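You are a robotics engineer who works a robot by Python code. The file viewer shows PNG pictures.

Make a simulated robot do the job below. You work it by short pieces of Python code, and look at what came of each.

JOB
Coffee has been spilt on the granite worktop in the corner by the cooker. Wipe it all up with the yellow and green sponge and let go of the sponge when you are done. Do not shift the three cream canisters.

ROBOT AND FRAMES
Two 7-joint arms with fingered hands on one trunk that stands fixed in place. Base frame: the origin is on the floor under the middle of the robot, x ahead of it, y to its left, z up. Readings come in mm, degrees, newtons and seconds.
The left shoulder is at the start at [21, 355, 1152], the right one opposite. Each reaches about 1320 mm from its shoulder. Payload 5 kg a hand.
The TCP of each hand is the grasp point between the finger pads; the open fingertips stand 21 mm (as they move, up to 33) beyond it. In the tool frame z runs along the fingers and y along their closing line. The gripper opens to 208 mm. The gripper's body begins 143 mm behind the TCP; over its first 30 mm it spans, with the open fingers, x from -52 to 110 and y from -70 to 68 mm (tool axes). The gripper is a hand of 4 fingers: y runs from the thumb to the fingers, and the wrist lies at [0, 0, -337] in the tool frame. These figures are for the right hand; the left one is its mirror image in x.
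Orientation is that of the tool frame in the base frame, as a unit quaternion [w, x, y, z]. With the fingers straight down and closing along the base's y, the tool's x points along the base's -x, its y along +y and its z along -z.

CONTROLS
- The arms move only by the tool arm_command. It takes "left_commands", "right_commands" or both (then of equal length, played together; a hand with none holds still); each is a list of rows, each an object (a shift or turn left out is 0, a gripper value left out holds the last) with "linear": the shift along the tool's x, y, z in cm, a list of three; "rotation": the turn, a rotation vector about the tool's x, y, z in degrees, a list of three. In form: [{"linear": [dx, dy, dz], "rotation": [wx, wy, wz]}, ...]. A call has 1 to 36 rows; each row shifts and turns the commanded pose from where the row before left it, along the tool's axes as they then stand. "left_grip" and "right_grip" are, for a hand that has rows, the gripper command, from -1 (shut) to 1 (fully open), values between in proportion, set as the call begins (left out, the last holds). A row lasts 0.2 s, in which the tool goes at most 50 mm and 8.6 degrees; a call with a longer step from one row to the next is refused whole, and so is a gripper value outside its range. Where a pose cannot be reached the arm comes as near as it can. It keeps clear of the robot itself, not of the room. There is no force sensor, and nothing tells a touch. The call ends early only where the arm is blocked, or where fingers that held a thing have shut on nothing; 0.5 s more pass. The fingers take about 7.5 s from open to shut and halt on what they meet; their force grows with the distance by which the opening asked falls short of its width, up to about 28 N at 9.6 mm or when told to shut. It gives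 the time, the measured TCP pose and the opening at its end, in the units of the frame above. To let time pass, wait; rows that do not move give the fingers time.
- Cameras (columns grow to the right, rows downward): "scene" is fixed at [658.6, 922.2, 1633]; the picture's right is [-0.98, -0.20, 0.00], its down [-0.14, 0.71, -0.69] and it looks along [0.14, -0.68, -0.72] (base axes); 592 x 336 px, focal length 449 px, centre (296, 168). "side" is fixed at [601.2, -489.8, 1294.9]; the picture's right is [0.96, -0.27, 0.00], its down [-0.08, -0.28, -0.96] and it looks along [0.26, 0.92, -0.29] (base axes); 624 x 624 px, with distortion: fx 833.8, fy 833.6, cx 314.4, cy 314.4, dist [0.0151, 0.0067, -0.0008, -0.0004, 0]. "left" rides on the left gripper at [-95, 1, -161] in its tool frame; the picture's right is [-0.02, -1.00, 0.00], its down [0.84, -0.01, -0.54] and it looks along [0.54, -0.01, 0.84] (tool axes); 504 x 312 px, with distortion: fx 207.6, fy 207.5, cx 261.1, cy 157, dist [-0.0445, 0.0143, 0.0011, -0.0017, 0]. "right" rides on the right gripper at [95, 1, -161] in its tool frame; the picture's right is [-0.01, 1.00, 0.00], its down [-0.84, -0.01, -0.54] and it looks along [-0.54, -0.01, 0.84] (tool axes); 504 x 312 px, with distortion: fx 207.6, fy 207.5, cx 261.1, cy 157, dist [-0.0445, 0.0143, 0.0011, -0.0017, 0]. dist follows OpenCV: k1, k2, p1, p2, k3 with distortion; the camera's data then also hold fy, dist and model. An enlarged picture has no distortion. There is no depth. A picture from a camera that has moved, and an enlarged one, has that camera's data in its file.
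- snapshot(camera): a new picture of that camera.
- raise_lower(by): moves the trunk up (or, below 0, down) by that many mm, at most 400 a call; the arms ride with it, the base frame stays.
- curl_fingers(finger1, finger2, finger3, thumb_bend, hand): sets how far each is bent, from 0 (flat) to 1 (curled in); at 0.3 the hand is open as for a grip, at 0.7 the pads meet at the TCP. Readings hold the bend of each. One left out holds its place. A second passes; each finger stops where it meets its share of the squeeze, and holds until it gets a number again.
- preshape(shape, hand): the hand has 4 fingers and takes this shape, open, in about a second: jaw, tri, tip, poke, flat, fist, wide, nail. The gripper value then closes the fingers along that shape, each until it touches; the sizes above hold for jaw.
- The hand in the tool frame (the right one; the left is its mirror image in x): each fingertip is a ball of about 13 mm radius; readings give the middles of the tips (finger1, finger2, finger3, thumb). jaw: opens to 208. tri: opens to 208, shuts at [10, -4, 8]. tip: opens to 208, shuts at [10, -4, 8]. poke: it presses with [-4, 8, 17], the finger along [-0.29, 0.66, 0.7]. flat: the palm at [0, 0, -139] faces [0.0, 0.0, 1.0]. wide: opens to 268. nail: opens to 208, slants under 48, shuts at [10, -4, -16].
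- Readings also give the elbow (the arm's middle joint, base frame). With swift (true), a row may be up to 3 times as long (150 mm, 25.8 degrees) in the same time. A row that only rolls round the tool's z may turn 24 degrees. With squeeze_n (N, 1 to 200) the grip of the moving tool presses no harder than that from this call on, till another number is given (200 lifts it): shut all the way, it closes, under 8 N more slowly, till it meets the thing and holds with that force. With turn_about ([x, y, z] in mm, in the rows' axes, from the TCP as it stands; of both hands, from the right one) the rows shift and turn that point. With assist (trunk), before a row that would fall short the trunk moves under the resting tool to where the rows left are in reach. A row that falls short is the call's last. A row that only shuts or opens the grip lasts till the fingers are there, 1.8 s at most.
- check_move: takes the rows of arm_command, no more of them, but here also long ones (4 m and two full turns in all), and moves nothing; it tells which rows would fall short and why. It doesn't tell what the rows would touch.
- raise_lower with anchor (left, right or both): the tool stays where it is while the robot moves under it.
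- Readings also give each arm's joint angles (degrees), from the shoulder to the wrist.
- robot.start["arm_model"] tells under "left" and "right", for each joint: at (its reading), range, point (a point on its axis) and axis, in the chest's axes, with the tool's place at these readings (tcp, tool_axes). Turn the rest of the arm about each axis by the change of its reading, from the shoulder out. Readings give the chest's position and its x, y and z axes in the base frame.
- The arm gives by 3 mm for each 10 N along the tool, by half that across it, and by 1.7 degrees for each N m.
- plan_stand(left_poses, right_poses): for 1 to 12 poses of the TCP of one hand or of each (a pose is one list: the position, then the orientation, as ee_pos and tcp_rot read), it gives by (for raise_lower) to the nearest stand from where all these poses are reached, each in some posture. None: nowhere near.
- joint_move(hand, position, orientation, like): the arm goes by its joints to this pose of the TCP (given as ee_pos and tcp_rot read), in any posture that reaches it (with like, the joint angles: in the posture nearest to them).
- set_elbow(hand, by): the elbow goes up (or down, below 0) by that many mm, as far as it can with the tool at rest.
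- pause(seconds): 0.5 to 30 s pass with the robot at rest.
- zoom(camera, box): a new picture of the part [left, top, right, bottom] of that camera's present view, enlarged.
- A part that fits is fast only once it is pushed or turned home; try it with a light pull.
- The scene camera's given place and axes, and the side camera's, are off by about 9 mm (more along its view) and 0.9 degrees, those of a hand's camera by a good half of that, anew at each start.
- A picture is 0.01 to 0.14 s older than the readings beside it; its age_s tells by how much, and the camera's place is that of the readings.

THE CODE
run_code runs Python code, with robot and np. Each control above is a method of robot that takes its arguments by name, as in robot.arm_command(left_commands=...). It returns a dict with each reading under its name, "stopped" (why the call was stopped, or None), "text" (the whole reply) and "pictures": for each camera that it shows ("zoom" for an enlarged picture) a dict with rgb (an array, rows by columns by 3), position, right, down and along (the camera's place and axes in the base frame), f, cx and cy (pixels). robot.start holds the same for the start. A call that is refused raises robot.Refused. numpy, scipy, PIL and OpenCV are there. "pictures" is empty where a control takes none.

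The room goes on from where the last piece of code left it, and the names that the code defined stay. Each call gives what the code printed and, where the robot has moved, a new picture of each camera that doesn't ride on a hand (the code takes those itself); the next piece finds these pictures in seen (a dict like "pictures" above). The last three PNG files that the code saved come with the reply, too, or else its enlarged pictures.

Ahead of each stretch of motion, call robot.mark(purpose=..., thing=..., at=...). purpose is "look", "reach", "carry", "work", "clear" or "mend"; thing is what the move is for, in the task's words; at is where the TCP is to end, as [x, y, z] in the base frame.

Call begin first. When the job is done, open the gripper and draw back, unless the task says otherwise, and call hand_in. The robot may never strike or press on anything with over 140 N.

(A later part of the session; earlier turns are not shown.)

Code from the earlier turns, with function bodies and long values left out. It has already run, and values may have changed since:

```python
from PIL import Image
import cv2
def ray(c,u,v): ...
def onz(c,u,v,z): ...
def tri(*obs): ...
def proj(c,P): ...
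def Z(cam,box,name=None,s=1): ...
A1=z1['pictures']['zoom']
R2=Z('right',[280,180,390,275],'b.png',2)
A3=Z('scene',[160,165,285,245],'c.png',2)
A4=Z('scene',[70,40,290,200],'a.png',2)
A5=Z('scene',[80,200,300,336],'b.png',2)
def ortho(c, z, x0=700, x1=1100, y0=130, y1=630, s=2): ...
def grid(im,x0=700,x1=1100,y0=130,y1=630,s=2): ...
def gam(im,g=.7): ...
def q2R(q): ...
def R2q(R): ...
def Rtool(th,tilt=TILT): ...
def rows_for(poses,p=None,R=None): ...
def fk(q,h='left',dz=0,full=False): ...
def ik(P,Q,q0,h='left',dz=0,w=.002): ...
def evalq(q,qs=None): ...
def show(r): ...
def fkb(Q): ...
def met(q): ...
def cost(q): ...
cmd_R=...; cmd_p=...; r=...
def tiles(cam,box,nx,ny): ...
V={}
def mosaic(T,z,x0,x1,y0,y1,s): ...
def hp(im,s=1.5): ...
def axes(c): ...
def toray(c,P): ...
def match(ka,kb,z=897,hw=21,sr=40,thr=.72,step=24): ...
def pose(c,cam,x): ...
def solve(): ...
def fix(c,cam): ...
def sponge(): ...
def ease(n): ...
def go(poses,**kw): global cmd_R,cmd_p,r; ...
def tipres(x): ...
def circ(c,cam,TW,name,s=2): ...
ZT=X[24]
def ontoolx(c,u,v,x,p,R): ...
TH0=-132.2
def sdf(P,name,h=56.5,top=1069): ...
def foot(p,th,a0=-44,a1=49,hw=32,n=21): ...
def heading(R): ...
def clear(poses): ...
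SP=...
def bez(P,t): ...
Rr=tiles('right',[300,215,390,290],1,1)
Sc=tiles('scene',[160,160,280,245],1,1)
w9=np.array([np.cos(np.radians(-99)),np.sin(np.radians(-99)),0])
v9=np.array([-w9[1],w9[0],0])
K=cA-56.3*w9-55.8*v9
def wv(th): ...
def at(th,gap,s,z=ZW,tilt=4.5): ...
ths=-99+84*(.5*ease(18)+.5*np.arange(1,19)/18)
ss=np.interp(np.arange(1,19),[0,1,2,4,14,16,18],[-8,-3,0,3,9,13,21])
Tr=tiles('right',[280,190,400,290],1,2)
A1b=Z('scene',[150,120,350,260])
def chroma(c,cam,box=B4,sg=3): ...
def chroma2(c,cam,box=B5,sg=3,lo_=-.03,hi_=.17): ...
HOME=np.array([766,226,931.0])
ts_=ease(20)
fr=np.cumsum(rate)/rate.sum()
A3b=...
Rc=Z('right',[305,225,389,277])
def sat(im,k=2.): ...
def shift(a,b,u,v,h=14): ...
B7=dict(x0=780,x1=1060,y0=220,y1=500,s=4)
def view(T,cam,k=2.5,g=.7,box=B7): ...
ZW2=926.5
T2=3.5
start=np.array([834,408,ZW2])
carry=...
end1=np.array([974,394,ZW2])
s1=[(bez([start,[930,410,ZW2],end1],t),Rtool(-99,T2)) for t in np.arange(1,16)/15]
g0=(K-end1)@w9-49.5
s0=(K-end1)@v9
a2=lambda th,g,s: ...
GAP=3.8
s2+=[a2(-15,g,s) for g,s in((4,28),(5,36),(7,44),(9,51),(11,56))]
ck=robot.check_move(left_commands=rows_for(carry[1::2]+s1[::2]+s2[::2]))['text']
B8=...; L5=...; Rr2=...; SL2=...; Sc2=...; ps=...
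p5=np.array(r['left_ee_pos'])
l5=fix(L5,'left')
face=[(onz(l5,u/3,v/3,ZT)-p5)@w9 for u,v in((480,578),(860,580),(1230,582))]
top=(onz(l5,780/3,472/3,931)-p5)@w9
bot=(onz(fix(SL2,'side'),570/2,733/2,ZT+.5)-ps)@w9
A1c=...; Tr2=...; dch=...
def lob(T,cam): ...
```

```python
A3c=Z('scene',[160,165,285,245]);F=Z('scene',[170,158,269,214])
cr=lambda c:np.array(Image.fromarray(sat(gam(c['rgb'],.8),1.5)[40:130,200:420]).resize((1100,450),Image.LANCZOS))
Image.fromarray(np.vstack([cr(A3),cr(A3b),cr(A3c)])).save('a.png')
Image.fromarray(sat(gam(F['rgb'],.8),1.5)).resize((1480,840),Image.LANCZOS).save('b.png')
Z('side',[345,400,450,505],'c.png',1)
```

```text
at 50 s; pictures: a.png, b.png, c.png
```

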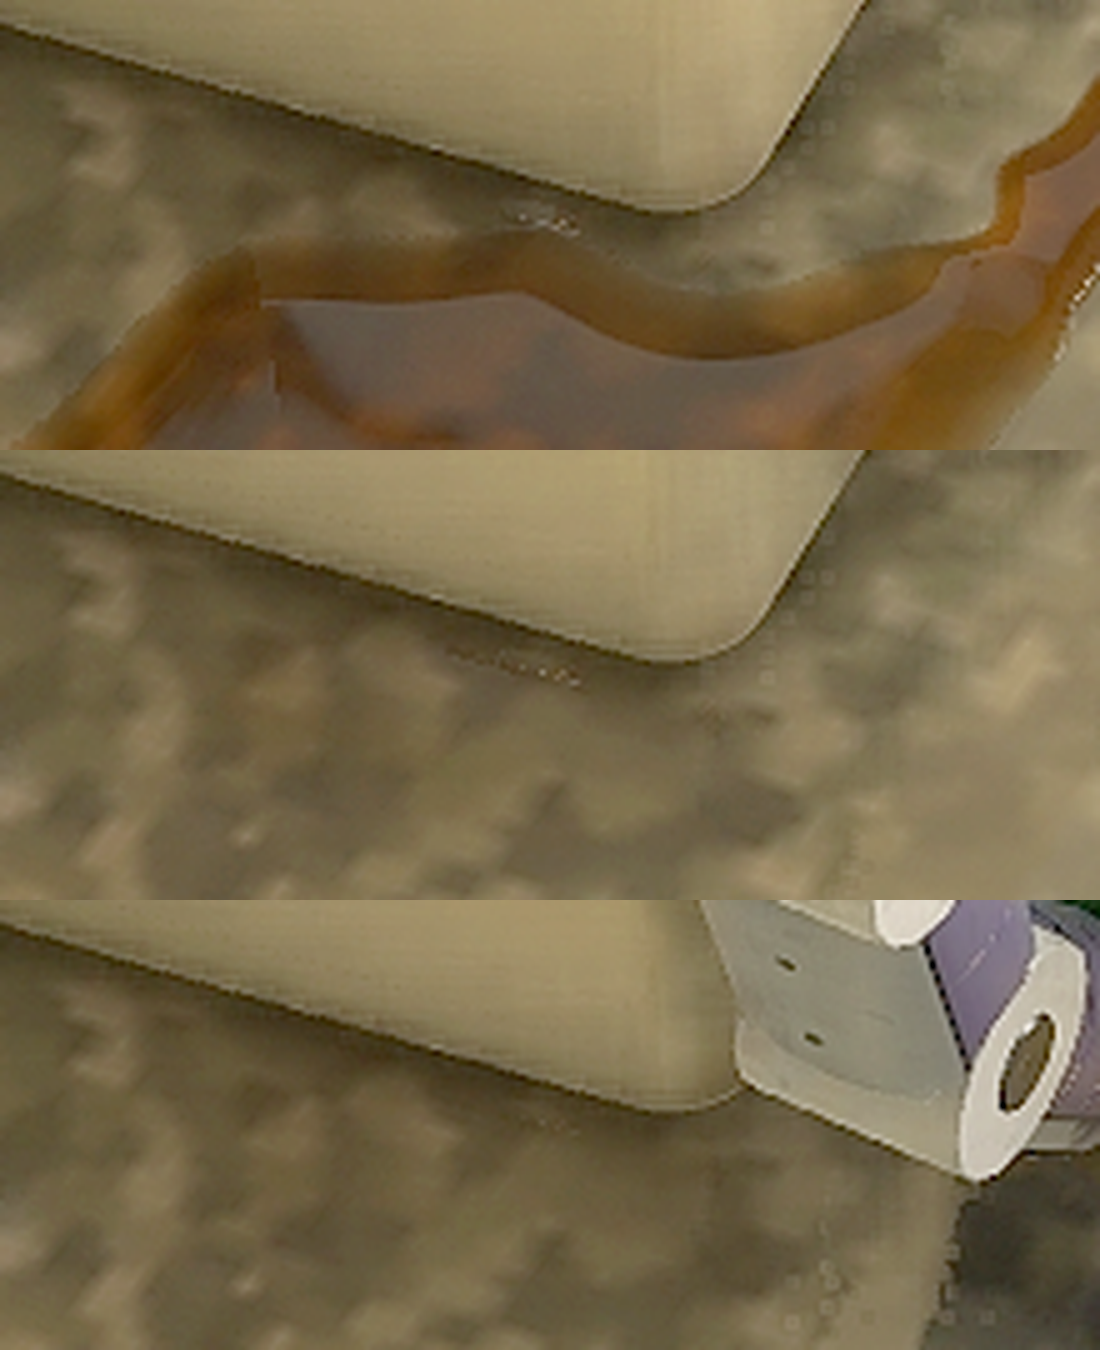

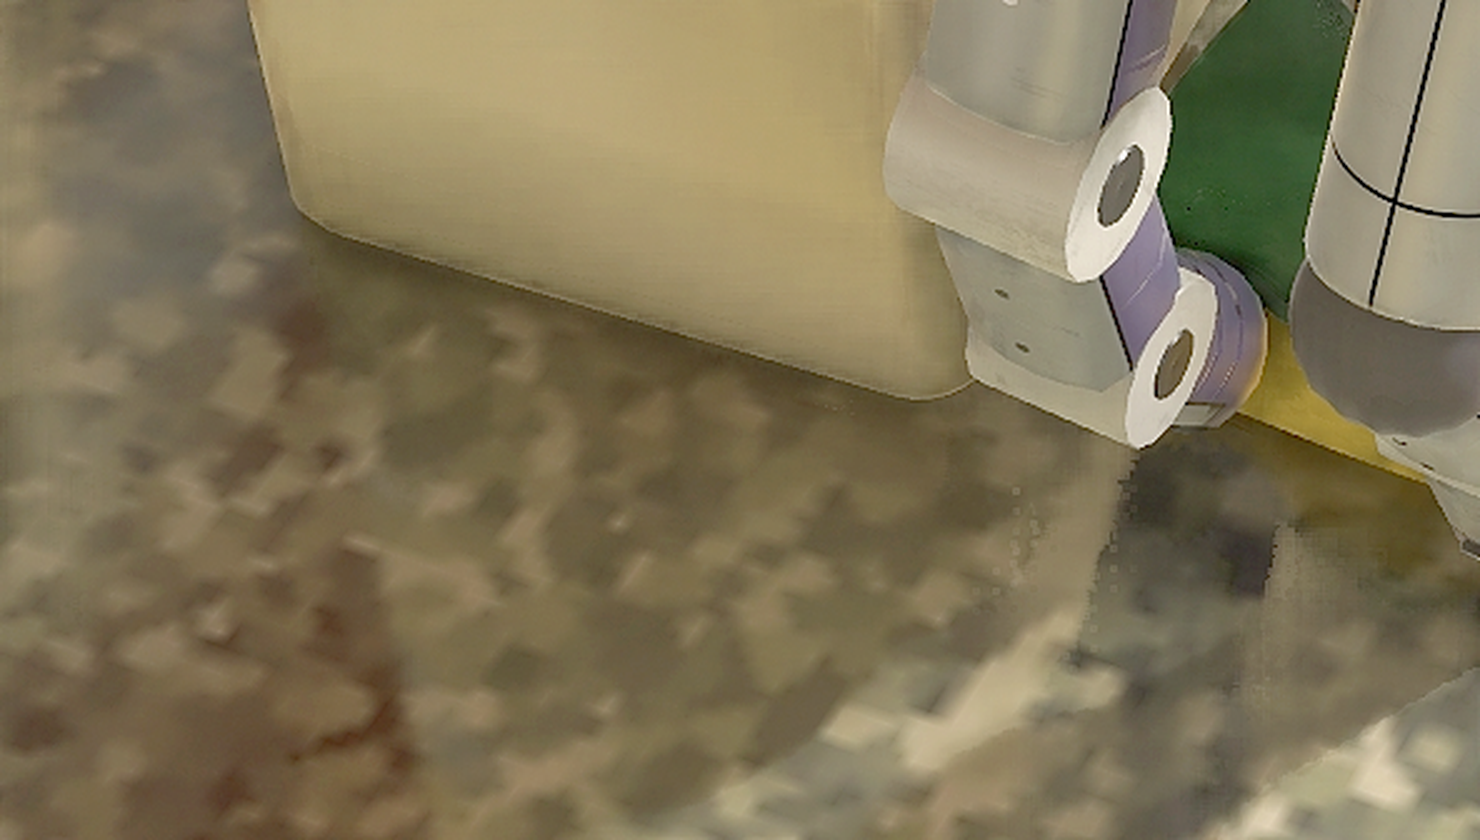

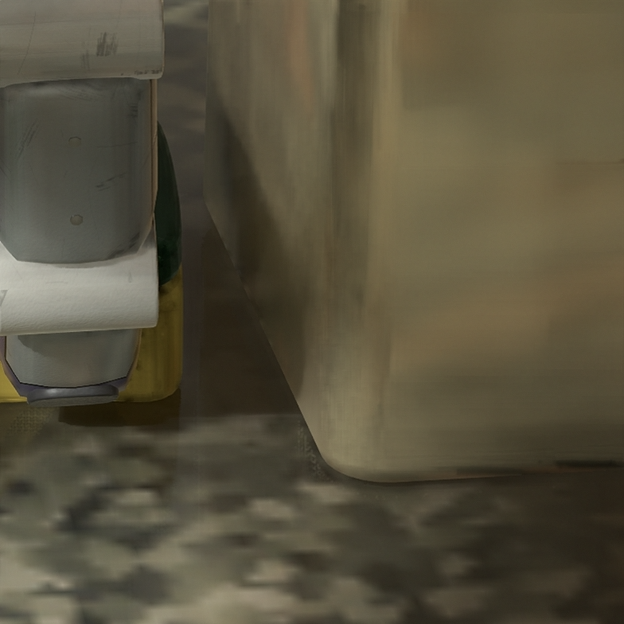

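```python
back=[(bez([cmd_p,cmd_p+[-75,14,3],[752,262,975],HOME+[-3,3,24],HOME],t),Rtool(-15+(TH0+15)*f,T2+(5-T2)*f)) for t,f in zip(ts_,fr)]
cl=clear(back);ck=robot.check_move(left_commands=rows_for(back))['text'];print(cl.min(0),ck)
if cl.min()>10 and ck.startswith('every'):
    robot.mark(purpose='carry',thing='yellow and green sponge',at=HOME.tolist());go(back)
    Rc2=Z('right',[305,225,389,277]);A3d=Z('scene',[160,165,285,245])
    Image.fromarray(np.hstack([view([Rc],'right',box=B8),view([Rc2],'right',box=B8)])).save('a.png')
    Image.fromarray(np.hstack([dch([Rc],[Rc2],'right',rng_=.2),dch([A3b],[A3d],'scene',rng_=.2)])).save('b.png')
    Z('side',[200,330,440,570],'c.png',1)
```

```text
[ 14.8  16.2 172.8 212.9] every row is in reach
left fingertips at the last pose, as now bent (base frame): [[756.0, 272.0, 919.0], [718.0, 229.0, 924.0], [775.0, 177.0, 924.0], [814.0, 220.0, 919.0]]
{'stopped': None, 'time_s': 54.5, 'left_ee_pos': [766.2, 224.9, 930.1], 'left_tcp_rot': [-0.039, -0.408, 0.912, -0.018], 'left_opening': 48.8, 'left_fingertips': [[-28.6, 39.4, 9.2], [29.9, 38.1, 9.0], [29.0, -38.9, 8.7], [-29.2, -39.2, 8.8]], 'left_joint angles': [91.8, 31.3, -79.0, 83.6, -84.9, 101.0, 11.5], 'left_elbow': [476.9, 589.8, 1167.3], 'chest position': [2.1, -0.2, 1149.1]}
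err [ 0.2 -1.1 -0.9] [ 0.02 -0.09  0.41]
at 54 s; pictures: scene, side, a.png, b.png, c.png
```

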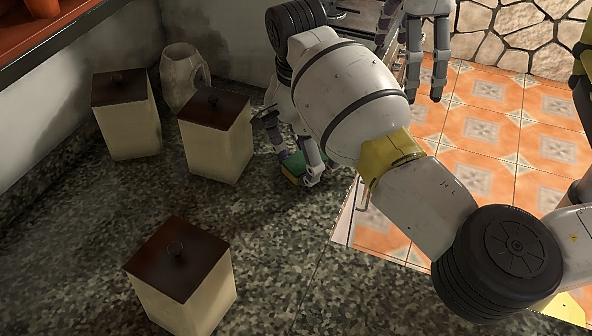

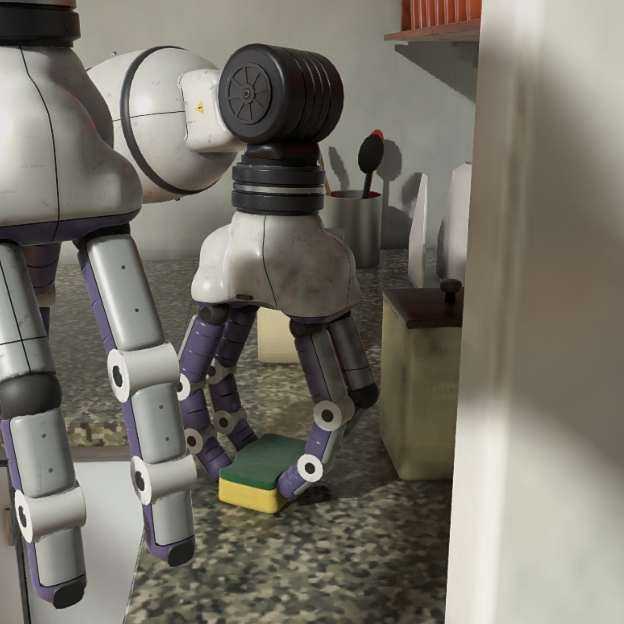

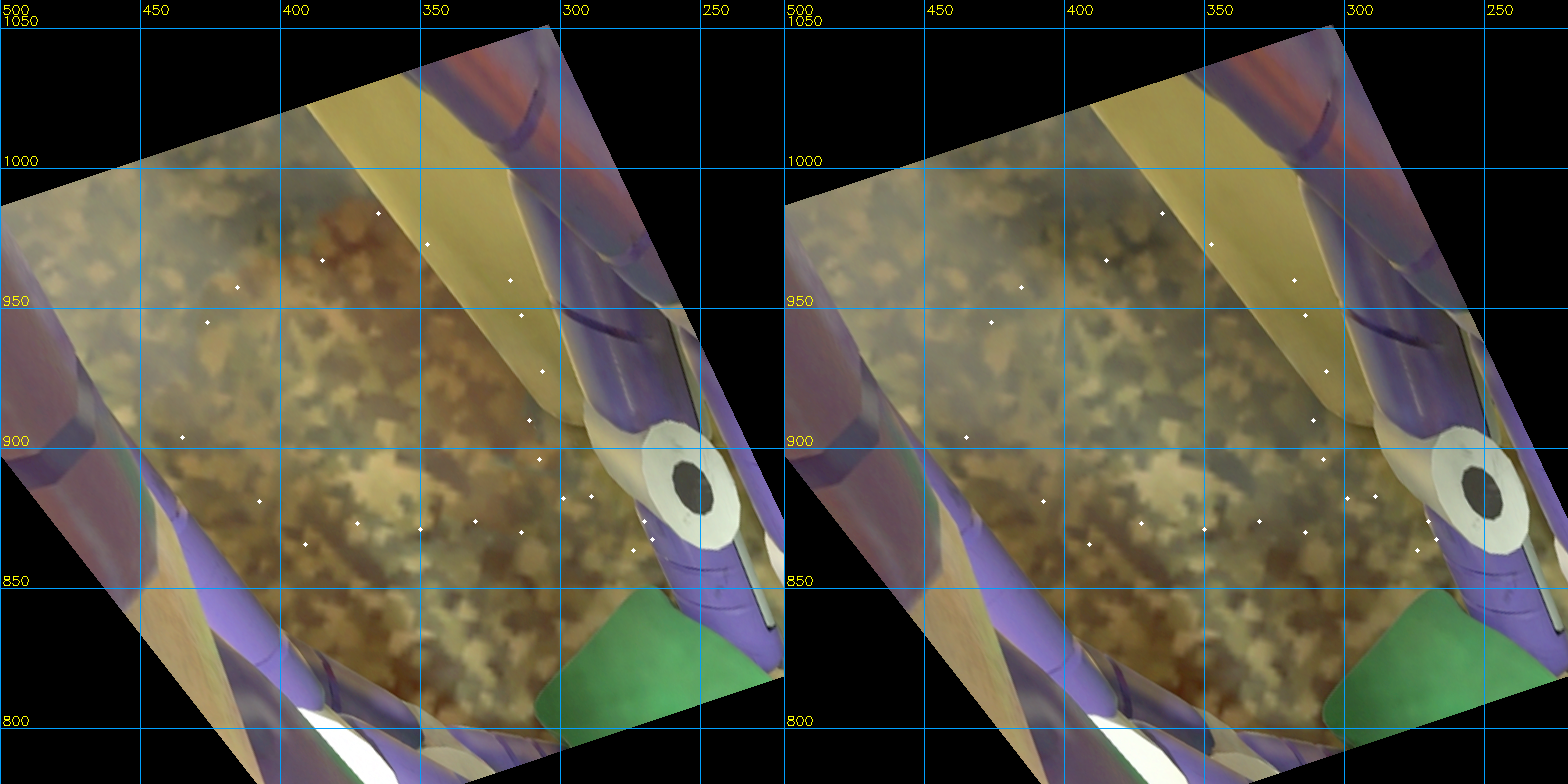

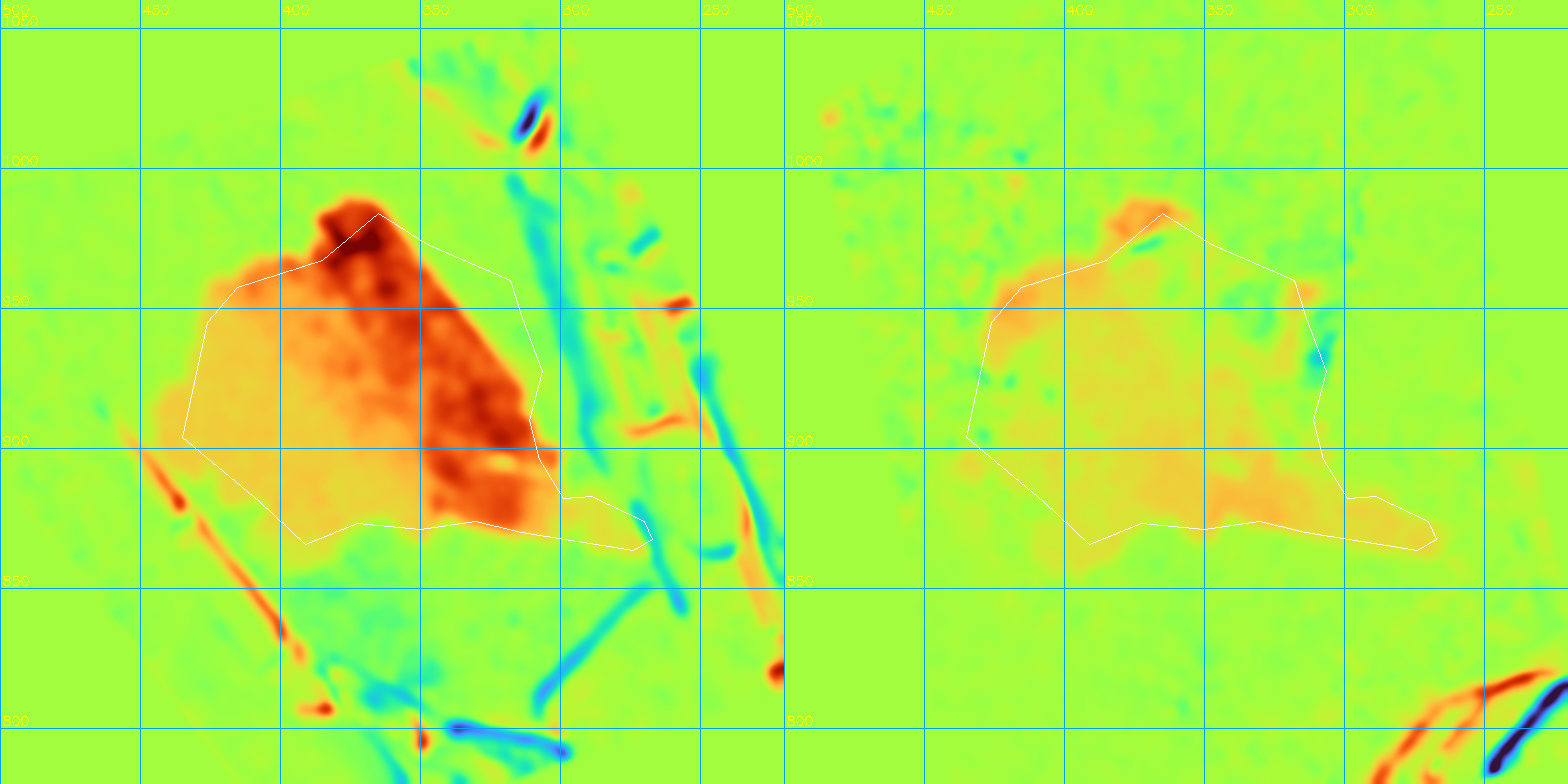

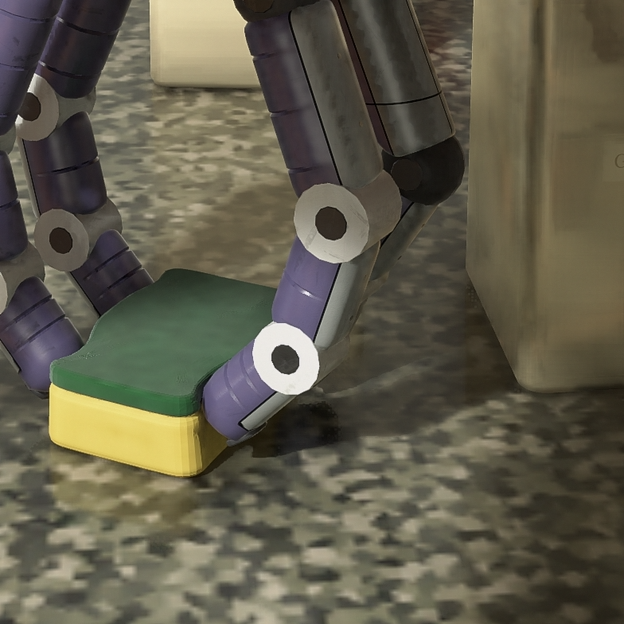

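```python
END=np.array([665,305,1100.])
away=[(bez([cmd_p,cmd_p+[-9,-8,85],[735,240,1080],END],t),cmd_R) for t in ease(12)]
ck=robot.check_move(left_commands=rows_for(away))['text'];print(ck,clear(away)[:,0])
if ck.startswith('every'):
    robot.mark(purpose='clear',thing='yellow and green sponge',at=END.tolist())
    go([(cmd_p,cmd_R)],left_grip=-0.2)
    if r['left_opening']>74: go(away,left_grip=1)
    A4c=Z('scene',[70,40,290,200]);A5c=Z('scene',[80,200,300,336])
    print('A',[shift(A4,A4c,*p) for p in((792,378),(573,320),(685,186))]);print('B',[shift(A4,A4c,*p) for p in((457,246),(215,277))]);print('C',[shift(A5,A5c,*p) for p in((792,214),(558,505),(258,330))])
    Z('scene',[150,120,350,260],'a.png',2);Z('side',[200,330,440,570],'b.png',2);Z('right',[280,180,390,275],'c.png',2)
```

```text
every row is in reach
left fingertips at the last pose, as now bent (base frame): [[655.0, 351.0, 1088.0], [617.0, 308.0, 1093.0], [674.0, 256.0, 1093.0], [713.0, 299.0, 1088.0]] [ 19.   20.6  23.6  28.7  38.6  58.   80.3 101.9 122.9 140.7 153.4 158.2]
{'stopped': None, 'time_s': 55.4, 'left_ee_pos': [764.8, 225.6, 930.3], 'left_tcp_rot': [-0.039, -0.404, 0.914, -0.018], 'left_opening': 83.6, 'left_fingertips': [[-29.3, 54.1, 8.3], [29.2, 54.5, 8.5], [29.1, -55.0, 8.3], [-28.8, -55.1, 8.0]], 'left_joint angles': [91.8, 31.3, -79.0, 83.6, -85.0, 100.9, 11.1], 'left_elbow': [476.9, 589.8, 1167.3], 'chest position': [2.1, -0.1, 1149.1]}
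err [-1.2 -0.4 -0.7] [ 0.   -0.11 -0.1 ]
{'stopped': None, 'time_s': 58.3, 'left_ee_pos': [666.3, 304.0, 1098.8], 'left_tcp_rot': [-0.039, -0.404, 0.914, -0.019], 'left_opening': 207.7, 'left_fingertips': [[-29.6, 117.1, 9.0], [29.6, 116.5, 7.7], [29.4, -116.5, 8.6], [-28.8, -117.0, 7.5]], 'left_joint angles': [112.9, 42.5, -89.7, 94.3, -66.8, 102.9, 12.9], 'left_elbow': [389.0, 670.4, 1308.5], 'chest position': [1.3, -0.2, 1151.8]}
err [ 1.3 -1.  -1.2] [-0.1  -0.16 -0.1 ]
A [((0, 0), 1.0), ((0, 0), 1.0), ((0, 0), 1.0)]
B [((0, 0), 1.0), ((0, 0), 1.0)]
C [((0, 0), 0.75), ((0, 0), 1.0), ((0, 0), 0.95)]
at 58 s; pictures: scene, side, a.png, b.png, c.png
```

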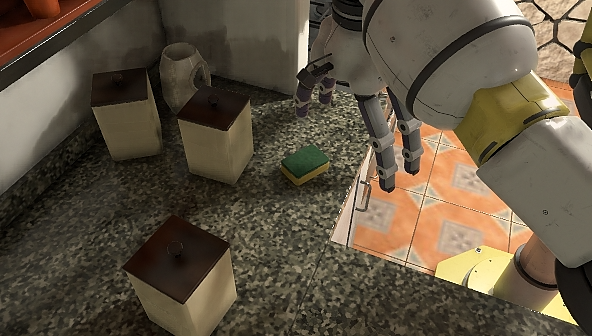

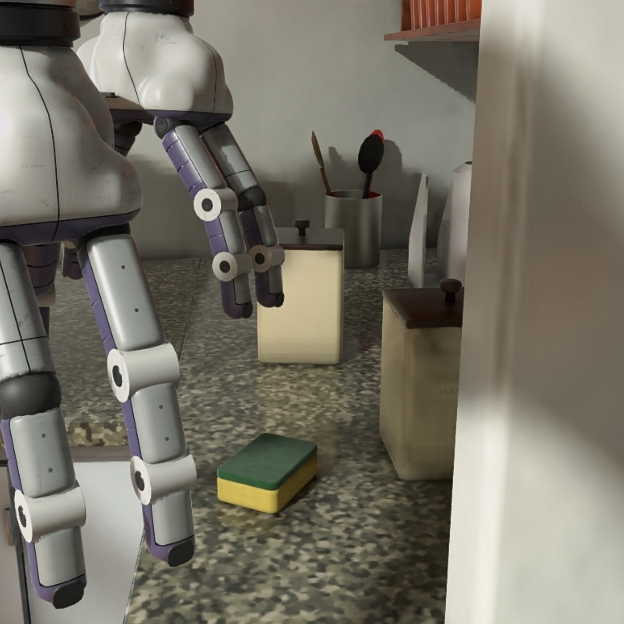

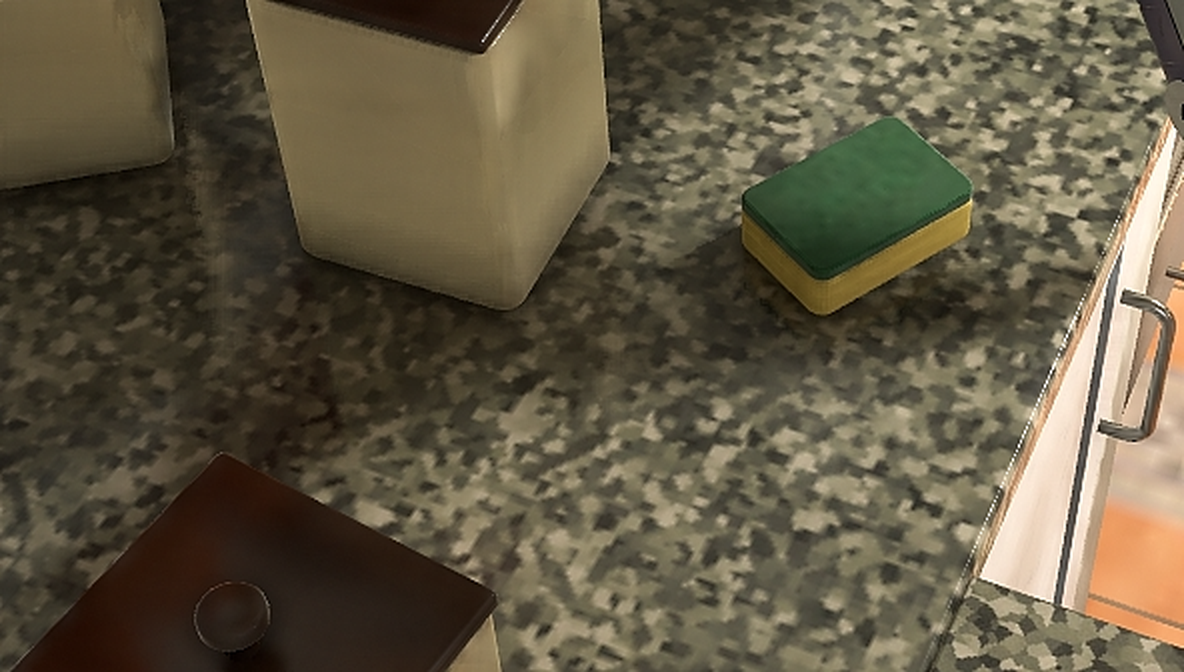

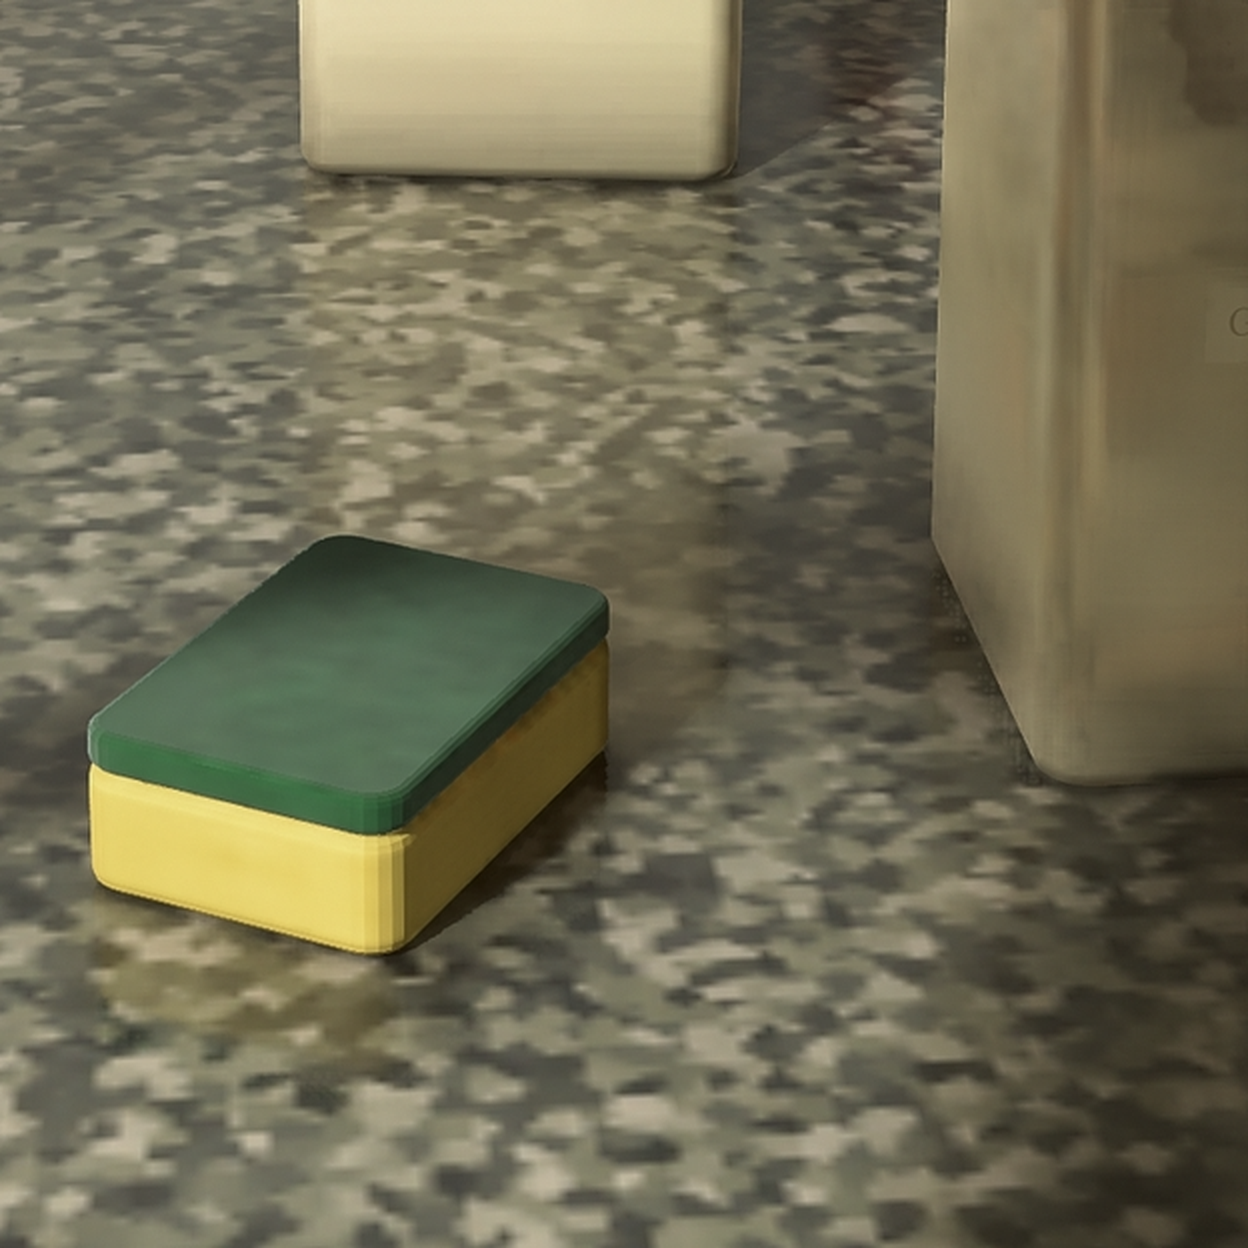

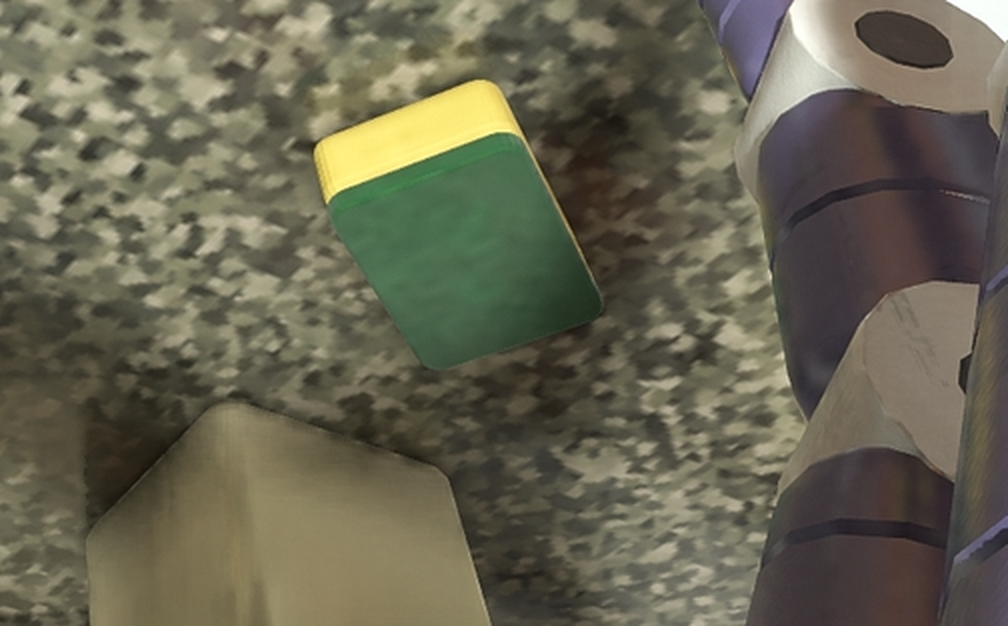

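Request:
hand_in()

```text
Handed in.
```

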